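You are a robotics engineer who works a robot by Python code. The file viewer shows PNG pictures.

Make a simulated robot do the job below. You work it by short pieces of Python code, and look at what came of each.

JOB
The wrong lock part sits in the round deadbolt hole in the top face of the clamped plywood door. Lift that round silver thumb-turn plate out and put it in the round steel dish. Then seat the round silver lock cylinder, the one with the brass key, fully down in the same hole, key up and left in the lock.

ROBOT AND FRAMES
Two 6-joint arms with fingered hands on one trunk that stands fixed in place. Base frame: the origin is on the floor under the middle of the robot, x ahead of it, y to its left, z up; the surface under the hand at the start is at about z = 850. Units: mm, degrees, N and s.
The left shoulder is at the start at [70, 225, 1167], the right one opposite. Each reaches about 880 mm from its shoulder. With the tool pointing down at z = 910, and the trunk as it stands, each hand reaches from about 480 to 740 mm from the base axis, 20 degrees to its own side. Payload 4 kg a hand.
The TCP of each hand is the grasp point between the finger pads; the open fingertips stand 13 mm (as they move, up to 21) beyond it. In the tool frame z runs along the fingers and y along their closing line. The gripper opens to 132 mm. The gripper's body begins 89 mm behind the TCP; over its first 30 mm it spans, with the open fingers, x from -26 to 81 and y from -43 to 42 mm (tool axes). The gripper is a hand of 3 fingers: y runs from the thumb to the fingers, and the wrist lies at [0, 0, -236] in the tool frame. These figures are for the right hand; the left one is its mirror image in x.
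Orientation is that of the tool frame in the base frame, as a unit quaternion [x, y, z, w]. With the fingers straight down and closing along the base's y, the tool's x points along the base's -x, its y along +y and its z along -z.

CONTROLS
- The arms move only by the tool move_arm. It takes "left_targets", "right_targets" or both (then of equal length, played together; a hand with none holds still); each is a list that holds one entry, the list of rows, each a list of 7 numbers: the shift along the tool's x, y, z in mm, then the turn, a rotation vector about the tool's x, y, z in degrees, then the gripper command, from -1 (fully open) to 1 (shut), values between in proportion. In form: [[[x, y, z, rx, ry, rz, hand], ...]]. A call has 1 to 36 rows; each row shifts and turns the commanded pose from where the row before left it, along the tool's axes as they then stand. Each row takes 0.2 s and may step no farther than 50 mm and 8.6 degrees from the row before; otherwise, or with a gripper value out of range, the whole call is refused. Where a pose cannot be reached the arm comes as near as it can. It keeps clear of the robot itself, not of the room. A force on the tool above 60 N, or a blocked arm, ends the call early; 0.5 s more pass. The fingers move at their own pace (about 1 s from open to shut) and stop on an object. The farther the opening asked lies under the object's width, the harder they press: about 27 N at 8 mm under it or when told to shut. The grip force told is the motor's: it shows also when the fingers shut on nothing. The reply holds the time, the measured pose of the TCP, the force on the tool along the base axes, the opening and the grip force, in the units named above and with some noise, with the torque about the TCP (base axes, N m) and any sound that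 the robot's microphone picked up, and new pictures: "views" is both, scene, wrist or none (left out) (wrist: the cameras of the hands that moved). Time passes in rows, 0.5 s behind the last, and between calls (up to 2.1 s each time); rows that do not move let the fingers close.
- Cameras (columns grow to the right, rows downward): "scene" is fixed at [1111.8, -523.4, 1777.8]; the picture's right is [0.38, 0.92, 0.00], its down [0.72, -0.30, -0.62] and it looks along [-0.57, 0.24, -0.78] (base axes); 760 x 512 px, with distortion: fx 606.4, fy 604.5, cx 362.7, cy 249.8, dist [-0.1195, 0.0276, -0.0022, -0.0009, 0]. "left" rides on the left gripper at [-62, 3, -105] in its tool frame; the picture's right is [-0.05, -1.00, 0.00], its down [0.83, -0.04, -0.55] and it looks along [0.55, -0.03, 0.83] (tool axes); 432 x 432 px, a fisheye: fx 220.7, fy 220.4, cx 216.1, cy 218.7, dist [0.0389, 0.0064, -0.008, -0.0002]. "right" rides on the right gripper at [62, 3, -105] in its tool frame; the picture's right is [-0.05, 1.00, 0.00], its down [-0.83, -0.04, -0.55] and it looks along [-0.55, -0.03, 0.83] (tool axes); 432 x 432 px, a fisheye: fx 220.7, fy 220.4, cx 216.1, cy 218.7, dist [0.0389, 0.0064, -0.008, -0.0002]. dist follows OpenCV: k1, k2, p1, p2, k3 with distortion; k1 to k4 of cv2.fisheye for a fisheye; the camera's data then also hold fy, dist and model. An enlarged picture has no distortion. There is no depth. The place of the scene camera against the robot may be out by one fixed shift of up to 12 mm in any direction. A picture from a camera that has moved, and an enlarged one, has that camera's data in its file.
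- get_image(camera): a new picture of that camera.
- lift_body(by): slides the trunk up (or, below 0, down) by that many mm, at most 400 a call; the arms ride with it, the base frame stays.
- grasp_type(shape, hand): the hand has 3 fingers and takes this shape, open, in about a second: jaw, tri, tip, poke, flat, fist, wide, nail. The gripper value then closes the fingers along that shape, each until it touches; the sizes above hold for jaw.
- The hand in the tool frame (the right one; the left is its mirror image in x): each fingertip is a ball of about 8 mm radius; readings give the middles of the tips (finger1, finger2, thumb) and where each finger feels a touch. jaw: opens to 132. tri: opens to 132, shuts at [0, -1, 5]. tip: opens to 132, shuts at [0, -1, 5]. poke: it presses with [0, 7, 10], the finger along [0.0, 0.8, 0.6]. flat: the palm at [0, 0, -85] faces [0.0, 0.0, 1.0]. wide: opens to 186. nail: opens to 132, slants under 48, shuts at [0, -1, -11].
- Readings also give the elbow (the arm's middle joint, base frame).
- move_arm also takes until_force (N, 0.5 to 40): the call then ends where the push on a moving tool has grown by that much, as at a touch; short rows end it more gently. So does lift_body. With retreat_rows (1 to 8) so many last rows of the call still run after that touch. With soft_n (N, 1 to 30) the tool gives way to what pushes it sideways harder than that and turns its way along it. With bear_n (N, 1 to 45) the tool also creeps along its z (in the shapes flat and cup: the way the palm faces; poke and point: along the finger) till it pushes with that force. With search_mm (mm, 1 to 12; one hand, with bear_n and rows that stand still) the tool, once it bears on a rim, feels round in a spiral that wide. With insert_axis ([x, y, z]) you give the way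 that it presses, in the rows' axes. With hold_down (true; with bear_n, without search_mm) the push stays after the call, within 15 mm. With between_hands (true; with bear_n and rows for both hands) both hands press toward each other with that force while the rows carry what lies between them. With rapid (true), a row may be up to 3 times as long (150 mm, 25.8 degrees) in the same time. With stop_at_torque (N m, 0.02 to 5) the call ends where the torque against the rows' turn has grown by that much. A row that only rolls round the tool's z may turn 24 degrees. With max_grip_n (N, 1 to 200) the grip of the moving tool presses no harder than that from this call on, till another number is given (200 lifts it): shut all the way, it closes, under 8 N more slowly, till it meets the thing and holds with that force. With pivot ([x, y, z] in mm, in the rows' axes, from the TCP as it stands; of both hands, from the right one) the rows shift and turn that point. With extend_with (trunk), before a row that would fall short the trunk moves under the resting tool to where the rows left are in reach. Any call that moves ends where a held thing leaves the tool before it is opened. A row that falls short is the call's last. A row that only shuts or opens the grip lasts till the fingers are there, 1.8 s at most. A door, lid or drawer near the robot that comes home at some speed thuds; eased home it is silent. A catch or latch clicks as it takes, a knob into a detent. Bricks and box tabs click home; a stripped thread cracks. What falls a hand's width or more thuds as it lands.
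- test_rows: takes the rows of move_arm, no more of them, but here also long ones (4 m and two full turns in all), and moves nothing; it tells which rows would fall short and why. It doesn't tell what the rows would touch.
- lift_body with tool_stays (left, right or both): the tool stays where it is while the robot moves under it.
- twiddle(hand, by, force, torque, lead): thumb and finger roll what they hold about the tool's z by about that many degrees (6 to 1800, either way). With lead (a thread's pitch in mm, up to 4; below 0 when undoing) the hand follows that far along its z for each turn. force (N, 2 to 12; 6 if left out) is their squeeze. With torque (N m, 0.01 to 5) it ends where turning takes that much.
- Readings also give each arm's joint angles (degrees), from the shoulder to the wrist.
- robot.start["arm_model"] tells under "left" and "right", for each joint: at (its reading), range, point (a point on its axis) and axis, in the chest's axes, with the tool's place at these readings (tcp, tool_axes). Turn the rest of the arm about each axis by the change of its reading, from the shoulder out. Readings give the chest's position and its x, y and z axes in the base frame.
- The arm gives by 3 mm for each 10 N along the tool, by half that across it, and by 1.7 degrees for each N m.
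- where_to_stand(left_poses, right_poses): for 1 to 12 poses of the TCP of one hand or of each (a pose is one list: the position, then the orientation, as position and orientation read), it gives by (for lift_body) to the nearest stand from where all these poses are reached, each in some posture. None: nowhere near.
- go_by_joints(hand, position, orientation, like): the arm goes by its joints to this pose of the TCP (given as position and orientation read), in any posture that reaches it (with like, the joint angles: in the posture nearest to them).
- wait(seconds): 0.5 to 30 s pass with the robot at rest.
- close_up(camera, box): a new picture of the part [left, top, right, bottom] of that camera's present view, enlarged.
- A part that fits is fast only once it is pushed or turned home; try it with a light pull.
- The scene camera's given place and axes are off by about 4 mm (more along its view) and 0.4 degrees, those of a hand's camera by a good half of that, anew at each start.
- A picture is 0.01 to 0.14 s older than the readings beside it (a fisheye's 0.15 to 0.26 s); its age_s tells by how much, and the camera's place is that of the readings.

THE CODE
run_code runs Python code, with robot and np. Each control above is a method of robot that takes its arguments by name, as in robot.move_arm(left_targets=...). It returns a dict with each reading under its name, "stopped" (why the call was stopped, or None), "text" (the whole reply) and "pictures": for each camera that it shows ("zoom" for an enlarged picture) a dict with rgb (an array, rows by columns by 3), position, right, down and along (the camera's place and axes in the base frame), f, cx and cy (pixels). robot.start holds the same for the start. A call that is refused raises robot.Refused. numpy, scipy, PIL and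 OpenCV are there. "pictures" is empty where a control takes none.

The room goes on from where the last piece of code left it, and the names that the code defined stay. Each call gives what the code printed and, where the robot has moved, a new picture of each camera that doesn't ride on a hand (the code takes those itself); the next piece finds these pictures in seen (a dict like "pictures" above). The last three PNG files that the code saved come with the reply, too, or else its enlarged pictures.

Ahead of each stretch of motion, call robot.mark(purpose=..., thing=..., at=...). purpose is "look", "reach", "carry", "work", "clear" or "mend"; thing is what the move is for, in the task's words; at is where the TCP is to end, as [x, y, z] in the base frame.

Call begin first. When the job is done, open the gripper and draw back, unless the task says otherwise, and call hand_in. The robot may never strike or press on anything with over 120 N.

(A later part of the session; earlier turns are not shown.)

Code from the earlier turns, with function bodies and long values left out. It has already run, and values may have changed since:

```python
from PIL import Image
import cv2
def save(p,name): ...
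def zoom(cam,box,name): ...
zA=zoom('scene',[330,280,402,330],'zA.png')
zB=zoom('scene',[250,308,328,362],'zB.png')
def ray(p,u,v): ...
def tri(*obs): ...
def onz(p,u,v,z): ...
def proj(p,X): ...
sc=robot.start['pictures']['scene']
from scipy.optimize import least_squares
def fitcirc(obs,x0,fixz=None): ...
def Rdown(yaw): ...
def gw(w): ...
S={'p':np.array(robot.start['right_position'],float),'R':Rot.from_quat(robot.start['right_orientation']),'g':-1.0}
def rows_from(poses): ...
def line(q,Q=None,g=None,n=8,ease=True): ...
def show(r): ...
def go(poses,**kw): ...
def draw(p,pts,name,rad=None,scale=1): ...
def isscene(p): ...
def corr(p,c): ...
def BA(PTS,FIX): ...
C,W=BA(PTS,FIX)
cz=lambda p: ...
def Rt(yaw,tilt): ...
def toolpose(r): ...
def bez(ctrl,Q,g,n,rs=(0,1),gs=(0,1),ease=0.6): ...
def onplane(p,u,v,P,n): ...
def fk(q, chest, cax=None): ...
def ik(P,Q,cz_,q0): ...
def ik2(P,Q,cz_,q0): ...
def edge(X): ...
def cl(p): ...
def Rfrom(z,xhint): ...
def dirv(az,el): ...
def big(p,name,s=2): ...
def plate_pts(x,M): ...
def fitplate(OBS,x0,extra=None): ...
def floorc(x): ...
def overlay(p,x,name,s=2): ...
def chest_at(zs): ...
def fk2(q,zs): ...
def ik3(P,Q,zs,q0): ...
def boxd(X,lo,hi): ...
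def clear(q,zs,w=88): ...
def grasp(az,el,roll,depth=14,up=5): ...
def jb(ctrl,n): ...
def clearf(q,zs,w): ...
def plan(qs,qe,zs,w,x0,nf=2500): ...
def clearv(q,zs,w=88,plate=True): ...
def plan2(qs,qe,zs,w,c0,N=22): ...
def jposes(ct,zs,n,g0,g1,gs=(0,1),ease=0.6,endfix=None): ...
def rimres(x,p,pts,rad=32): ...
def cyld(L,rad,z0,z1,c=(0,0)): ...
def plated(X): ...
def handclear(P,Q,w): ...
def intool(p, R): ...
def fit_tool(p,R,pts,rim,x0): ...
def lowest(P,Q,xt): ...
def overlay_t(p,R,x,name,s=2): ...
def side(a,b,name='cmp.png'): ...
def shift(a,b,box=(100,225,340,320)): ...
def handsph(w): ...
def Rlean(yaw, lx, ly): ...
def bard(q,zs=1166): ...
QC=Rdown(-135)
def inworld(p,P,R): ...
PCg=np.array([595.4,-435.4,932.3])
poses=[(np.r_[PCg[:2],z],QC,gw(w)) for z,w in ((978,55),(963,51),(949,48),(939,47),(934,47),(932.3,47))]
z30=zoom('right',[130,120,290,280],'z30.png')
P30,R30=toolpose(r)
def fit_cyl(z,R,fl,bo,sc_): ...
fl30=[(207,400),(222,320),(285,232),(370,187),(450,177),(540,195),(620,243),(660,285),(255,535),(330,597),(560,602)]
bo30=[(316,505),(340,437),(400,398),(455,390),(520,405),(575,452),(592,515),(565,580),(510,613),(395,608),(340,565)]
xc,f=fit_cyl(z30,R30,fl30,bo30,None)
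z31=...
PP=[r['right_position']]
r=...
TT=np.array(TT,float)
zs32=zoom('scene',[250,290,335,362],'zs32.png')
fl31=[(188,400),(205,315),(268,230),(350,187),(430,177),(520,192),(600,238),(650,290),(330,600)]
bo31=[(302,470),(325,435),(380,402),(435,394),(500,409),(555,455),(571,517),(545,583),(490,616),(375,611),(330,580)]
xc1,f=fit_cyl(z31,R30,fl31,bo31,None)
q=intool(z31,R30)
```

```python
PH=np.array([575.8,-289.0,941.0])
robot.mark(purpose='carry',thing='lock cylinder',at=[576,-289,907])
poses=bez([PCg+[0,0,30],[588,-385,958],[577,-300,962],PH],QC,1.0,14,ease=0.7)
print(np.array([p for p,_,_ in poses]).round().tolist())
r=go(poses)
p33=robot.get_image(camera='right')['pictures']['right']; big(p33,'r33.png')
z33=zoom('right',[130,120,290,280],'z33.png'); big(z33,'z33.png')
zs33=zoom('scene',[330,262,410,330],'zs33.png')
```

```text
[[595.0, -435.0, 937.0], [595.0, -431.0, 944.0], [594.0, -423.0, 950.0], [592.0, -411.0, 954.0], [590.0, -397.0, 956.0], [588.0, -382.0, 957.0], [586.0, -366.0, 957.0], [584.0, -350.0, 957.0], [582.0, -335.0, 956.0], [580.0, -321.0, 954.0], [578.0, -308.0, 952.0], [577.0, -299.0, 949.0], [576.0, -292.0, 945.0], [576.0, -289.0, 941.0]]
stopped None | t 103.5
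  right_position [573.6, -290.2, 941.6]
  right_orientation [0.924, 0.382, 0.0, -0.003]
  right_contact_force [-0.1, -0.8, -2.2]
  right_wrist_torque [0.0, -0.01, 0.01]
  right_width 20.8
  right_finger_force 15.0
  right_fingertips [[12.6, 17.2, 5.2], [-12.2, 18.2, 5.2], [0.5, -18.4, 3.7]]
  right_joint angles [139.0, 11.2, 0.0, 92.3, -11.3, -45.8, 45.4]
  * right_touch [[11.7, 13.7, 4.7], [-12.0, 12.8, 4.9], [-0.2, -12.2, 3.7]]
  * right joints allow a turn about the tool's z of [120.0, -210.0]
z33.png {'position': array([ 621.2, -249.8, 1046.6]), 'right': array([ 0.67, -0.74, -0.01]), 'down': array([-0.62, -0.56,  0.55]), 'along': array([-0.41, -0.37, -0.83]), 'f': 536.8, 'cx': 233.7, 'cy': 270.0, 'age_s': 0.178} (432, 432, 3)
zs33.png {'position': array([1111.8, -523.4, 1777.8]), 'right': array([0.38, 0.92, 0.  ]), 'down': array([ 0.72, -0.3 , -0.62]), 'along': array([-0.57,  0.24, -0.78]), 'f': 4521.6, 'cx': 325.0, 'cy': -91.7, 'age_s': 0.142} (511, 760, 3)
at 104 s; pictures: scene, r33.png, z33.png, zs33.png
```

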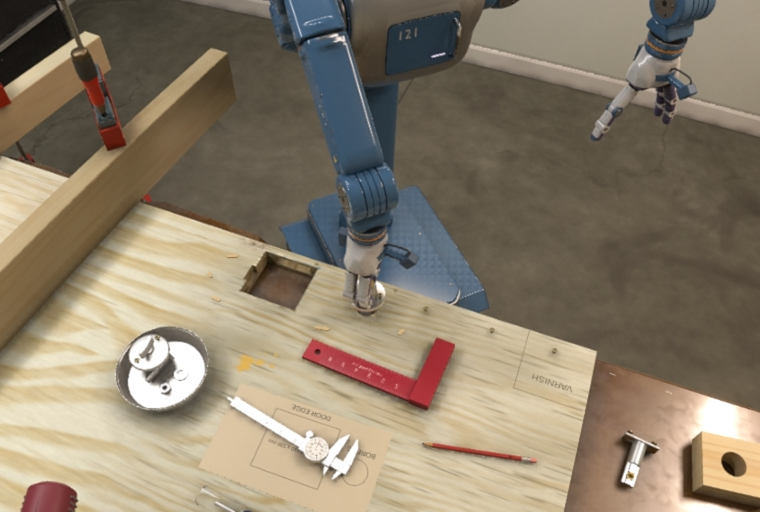

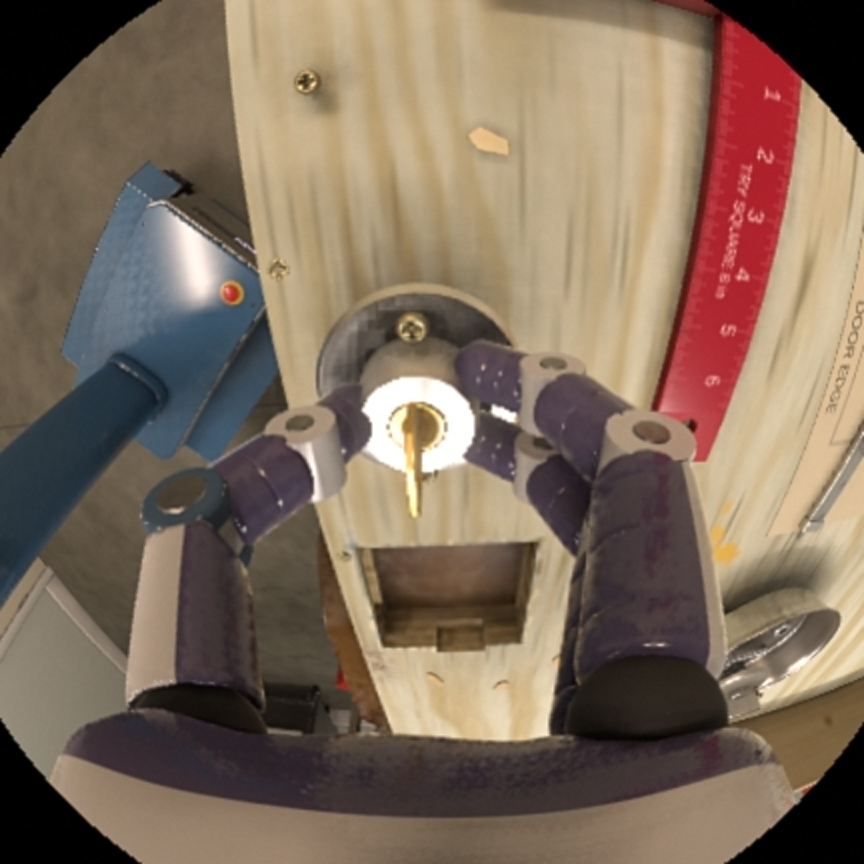

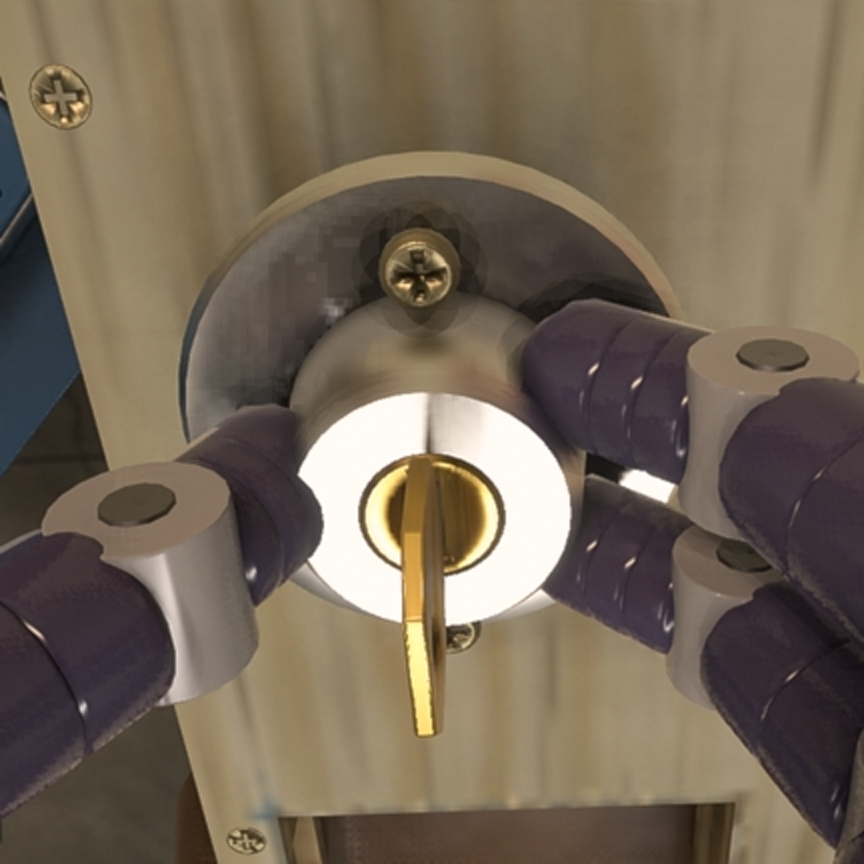

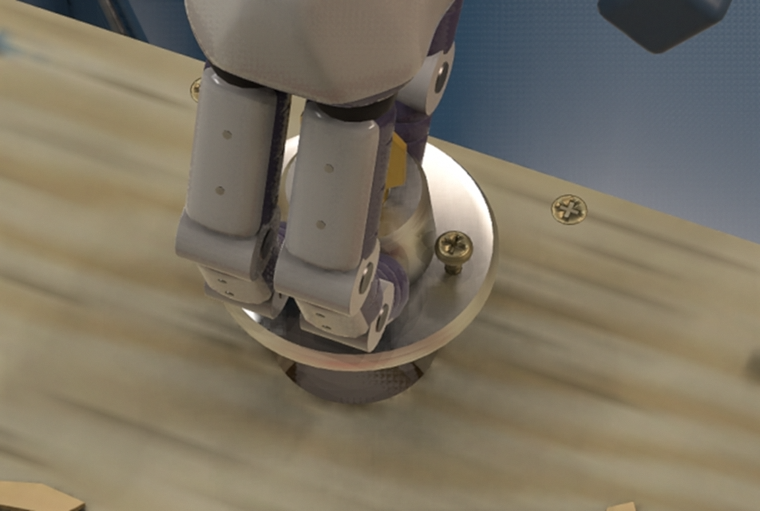

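```python
s0=onz(cz(zB),504,267,927); s1=onz(cz(zs32),455,321,927); print(s0,s1)
for dz in (8,8.7,9.5):
    s2=onz(cz(zs33),454,244,927+dz); print(dz,s2,'centre',s2[:2]-(s0[:2]-[595.2,-437.6]))
print('flange',fitcirc([(cz(zs33),[(494,240),(480,185),(445,152),(484,285),(440,338),(385,357),(350,358),(290,345),(245,318)])],[574,-289,925,32],fixz=916.6+8.7)[0])
print('hole',fitcirc([(cz(zs33),[(277,360),(295,385),(325,400),(355,404),(390,398),(420,378),(434,358)])],[574,-289,886,20],fixz=885.8)[0])
# by the hand camera: door screw and mortise corner against their known places
P33,R33=toolpose(r); q=inworld(z33,np.array([574.3,-289.5,941.6]),R33)
print(onz(q,30,48,886),onz(cz(zA),679,102,886),'| corner',onz(q,367,402,885.7),W['mc'],'| axis',np.array([574.3,-289.5,941.6])+R33.apply(xc1[:3]))
```

```text
[ 612.56 -420.19  927.  ] [ 611.53 -418.3   927.  ]
8 [ 590.9  -271.91  935.  ] centre [ 573.54 -289.32]
8.7 [ 591.33 -272.12  935.7 ] centre [ 573.97 -289.53]
9.5 [ 591.82 -272.35  936.5 ] centre [ 574.46 -289.76]
flange [ 574.74 -289.79  925.3    32.66]
hole [ 574.66 -289.49  885.8    19.99]
[ 560.81 -228.51  886.  ] [ 562.38 -227.68  886.  ] | corner [ 530.42 -410.95  885.7 ] [ 532.69 -409.8   885.52] | axis [ 572.33 -290.35  923.24]
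at 104 s; pictures: none, as the robot has not moved
```

```python
XY=np.array([576.1,-288.8])
poses=[(np.r_[XY,z],QC,1.0) for z in (937,932,927,922,918,915,912.5,910.5,908.5,907,905.5,904.2,903,902)]
r=go(poses,until_force=7)
zs34=zoom('scene',[330,262,410,330],'zs34.png')
z34=zoom('right',[130,120,290,280],'z34.png'); big(z34,'z34.png')
```

```text
stopped stopped in row 14 (right hand): the force on the tool changed by as much as was asked; the commanded pose now lies on the row's line, as far along as the tool got | t 107.2
  right_position [573.8, -289.3, 907.5]
  right_orientation [0.924, 0.382, 0.0, -0.003]
  right_contact_force [0.3, -0.8, 1.7]
  right_wrist_torque [0.03, 0.02, 0.01]
  right_width 20.9
  right_finger_force 15.1
  right_fingertips [[12.6, 17.2, 5.2], [-12.2, 18.2, 5.2], [0.5, -18.4, 3.7]]
  right_joint angles [134.5, 11.0, 0.0, 92.1, -11.0, -41.5, 45.4]
  * right_touch [[11.8, 12.8, 4.5], [-12.2, 13.1, 5.3], [-0.3, -12.0, 3.9]]
  * right joints allow a turn about the tool's z of [120.0, -210.0]
  * stopped in row 14 (right hand) the force on the tool changed by as much as was asked; the commanded pose now lies on the row's line, as far along as the tool got
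zs34.png {'position': array([1111.8, -523.4, 1777.8]), 'right': array([0.38, 0.92, 0.  ]), 'down': array([ 0.72, -0.3 , -0.62]), 'along': array([-0.57,  0.24, -0.78]), 'f': 4521.6, 'cx': 325.0, 'cy': -91.7, 'age_s': 0.11} (511, 760, 3)
z34.png {'position': array([ 621.5, -248.4, 1010.1]), 'right': array([ 0.67, -0.74, -0.  ]), 'down': array([-0.62, -0.56,  0.55]), 'along': array([-0.41, -0.37, -0.83]), 'f': 536.8, 'cx': 233.7, 'cy': 270.0, 'age_s': 0.18} (432, 432, 3)
at 107 s; pictures: scene, zs34.png, z34.png
```

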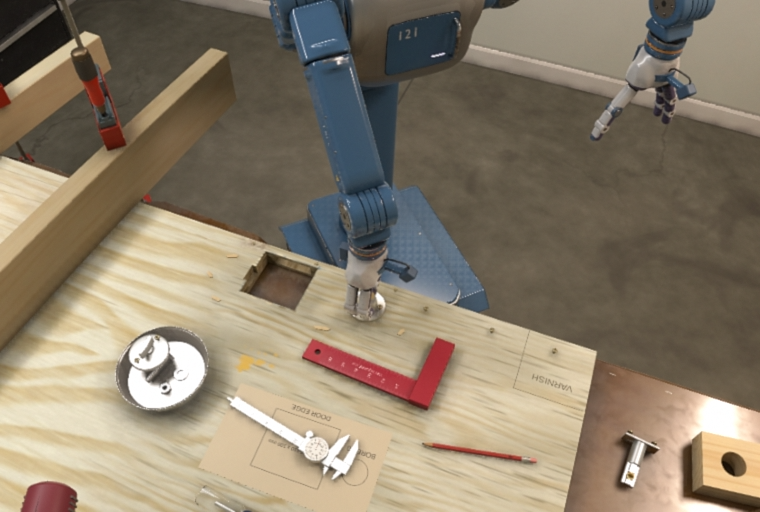

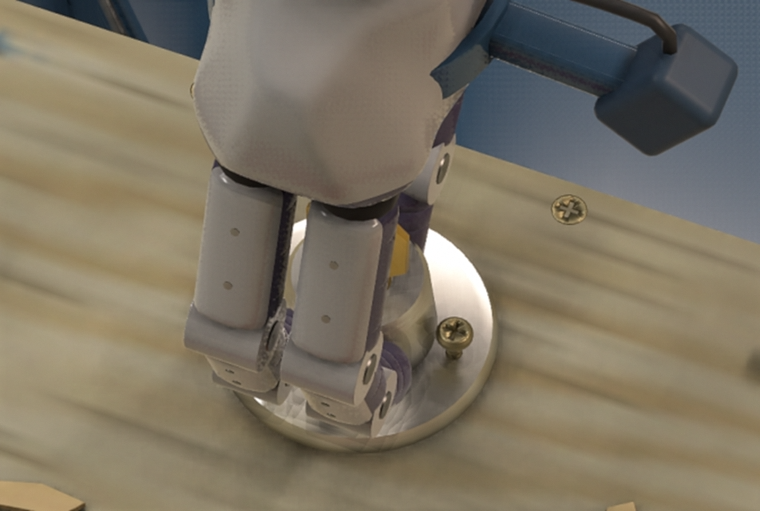

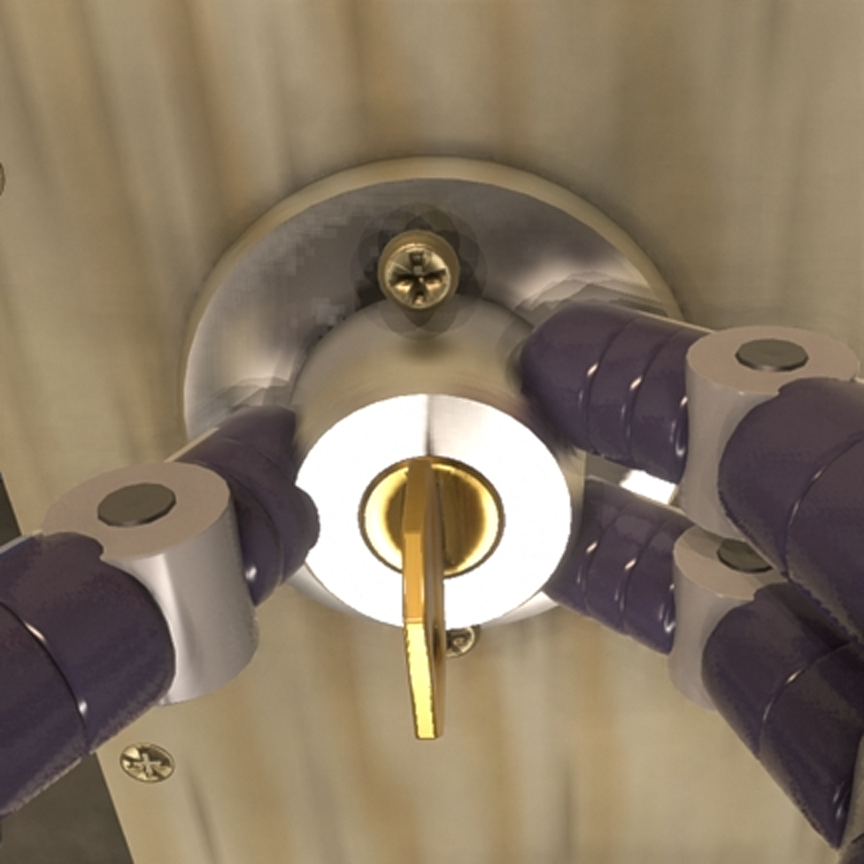

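```python
print('old plate screw px',proj(cz(zs34),W['pR']),'now (455,331)')
q=inworld(z34,np.array([574.6,-289.3,906.5]),R33)
X=onplane(cz(zs34),455,331,[574.4+17.4,-289.3+17.4,0],np.array([0.92,-0.39,0])); print('screw',X)
print('flange top',fitcirc([(cz(zs34),[(494,320),(480,272),(440,233),(480,378),(440,418),(385,437),(350,438),(290,424),(250,397)])],[574,-289,890,32],fixz=890.4)[0])
print('flange foot',fitcirc([(cz(zs34),[(492,360),(470,405),(430,437),(385,451),(345,452),(290,440),(255,417)])],[574,-289,886,33],fixz=885.8)[0])
print('old foot',fitcirc([(cz(zA),[(575,300),(545,362),(480,410),(385,432),(295,410),(230,360),(200,300)])],[574,-289,886,33],fixz=885.8)[0])
```

```text
old plate screw px [[453.18 328.36]] now (455,331)
screw [ 592.01 -271.41  900.25]
flange top [ 575.01 -288.82  890.4    32.38]
flange foot [ 575.24 -289.29  885.8    32.98]
old foot [ 574.34 -289.1   885.8    33.25]
at 107 s; pictures: none, as the robot has not moved
```

```python
S['p']=np.r_[XY,905.8]
robot.mark(purpose='clear',thing='lock cylinder',at=[520,-330,1090])
poses=[(np.r_[XY,z],QC,gw(w)) for z,w in ((905.8,36),(906.5,50),(911,60),(925,68),(948,78),(975,90))]
poses+=[(np.array(p,float),QC,gw(w)) for p,w in (([572,-292,1005],104),([561,-300,1035],118),([546,-311,1060],130),([531,-322,1079],132),([522,-329,1088],132),([520,-330,1090],132))]
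r=go(poses)
pf=robot.get_image(camera='right')['pictures']['right']
zf1=zoom('scene',[330,270,402,330],'zf1.png')
zf2=zoom('scene',[100,310,230,422],'zf2.png')
uv=proj(cz(pf),[574.5,-289.3,900])[0]; print(uv); zf3=zoom('right',[int(uv[0]-40),max(0,int(uv[1]-40)),int(uv[0]+40),int(uv[1]+40)],'zf3.png')
```

```text
stopped None | t 111.1
  right_position [519.0, -331.1, 1087.6]
  right_orientation [0.923, 0.384, 0.0, 0.0]
  right_contact_force [-0.3, -0.1, -0.2]
  right_wrist_torque [-0.01, 0.01, -0.03]
  right_width 131.3
  right_finger_force 0.1
  right_fingertips [[11.9, 73.9, 4.6], [-11.6, 74.4, 4.9], [0.1, -75.3, 4.7]]
  right_joint angles [161.5, 19.9, 0.0, 97.3, -21.0, -63.5, 47.7]
  * right joints allow a turn about the tool's z of [120.0, -210.0]
zf1.png {'position': array([1111.8, -523.4, 1777.8]), 'right': array([0.38, 0.92, 0.  ]), 'down': array([ 0.72, -0.3 , -0.62]), 'along': array([-0.57,  0.24, -0.78]), 'f': 5127.6, 'cx': 351.8, 'cy': -171.7, 'age_s': 0.129} (511, 760, 3)
zf2.png {'position': array([1111.8, -523.4, 1777.8]), 'right': array([0.38, 0.92, 0.  ]), 'down': array([ 0.72, -0.3 , -0.62]), 'along': array([-0.57,  0.24, -0.78]), 'f': 2623.0, 'cx': 1255.7, 'cy': -263.5, 'age_s': 0.129} (511, 760, 3)
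[214.23  81.24]
zf3.png {'position': array([ 566.1, -291.1, 1192.9]), 'right': array([ 0.67, -0.74, -0.  ]), 'down': array([-0.62, -0.56,  0.56]), 'along': array([-0.41, -0.37, -0.83]), 'f': 789.8, 'cx': 225.5, 'cy': 803.4, 'age_s': 0.165} (432, 432, 3)
at 111 s; pictures: scene, zf1.png, zf2.png, zf3.png
```

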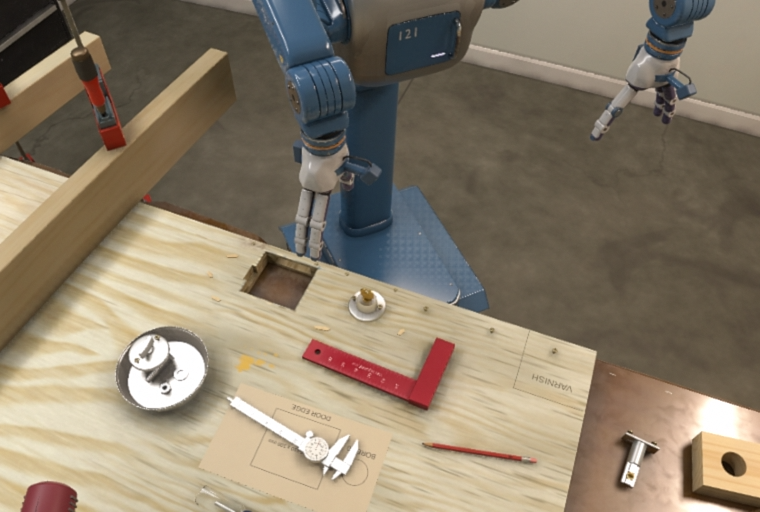

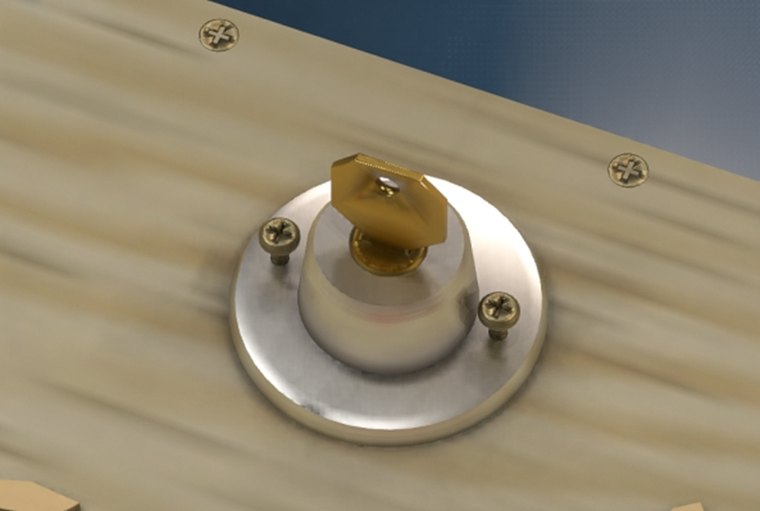

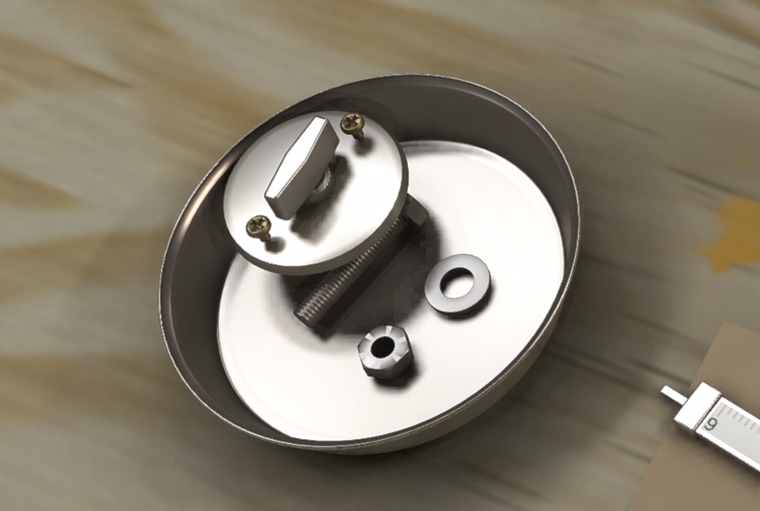

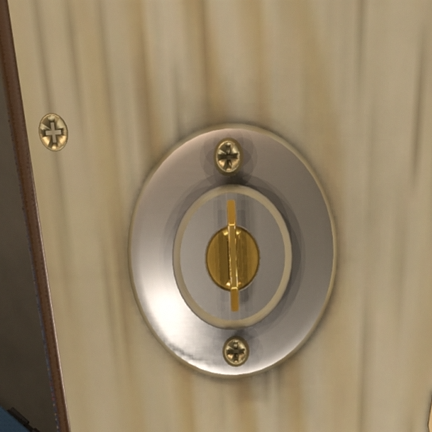

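```python
print('screws',tri((cz(zf1),279,233),(cz(zf3),235,352)),tri((cz(zf1),499,308),(cz(zf3),228,157)),'old',W['pL'],W['pR'])
print('door screw',tri((cz(zf1),628,170),(cz(zf3),53,132)))
print('key hole z',onplane(cz(zf1),389,184,[574.8,-289.2,0],np.array([0.92,-0.39,0])),'before, less 26.2:',W['kh'][2]-26.2)
print('dish',fitcirc([(cz(zf2),[(160,300),(183,215),(245,140),(330,90),(415,74),(500,95),(560,155),(580,220),(560,300),(490,380),(400,432),(310,445),(230,420),(178,365)])],[585,-647,926,74],fixz=926.4)[0])
sf=robot.get_image(camera='scene')['pictures']['scene']
d=np.abs(cv2.GaussianBlur(sf['rgb'].astype(float),(0,0),1)-cv2.GaussianBlur(sc['rgb'].astype(float),(0,0),1)).mean(2)
Image.fromarray(np.uint8(np.clip(d*5,0,255))).save('diff.png')
```

```text
screws (array([ 558.76, -309.42,  904.63]), [2.55, 2.55]) (array([ 592.84, -274.93,  902.84]), [2.8, 2.8]) old [ 556.78 -306.74  900.68] [ 591.75 -271.82  901.29]
door screw (array([ 563.11, -231.49,  887.74]), [2.87, 2.87])
key hole z [ 574.93 -288.89  932.05] before, less 26.2: 932.1694632404015
dish [ 578.24 -646.77  926.4    73.91]
at 111 s; pictures: diff.png
```

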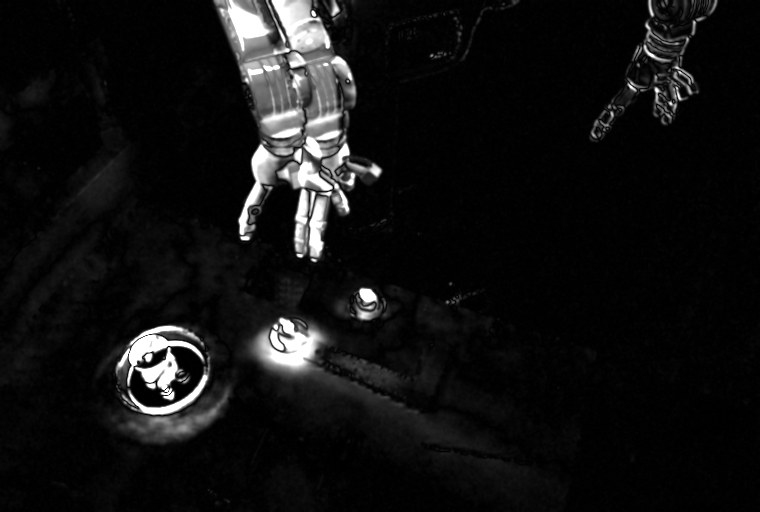

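Request:
hand_in()

```text
Handed in.
```

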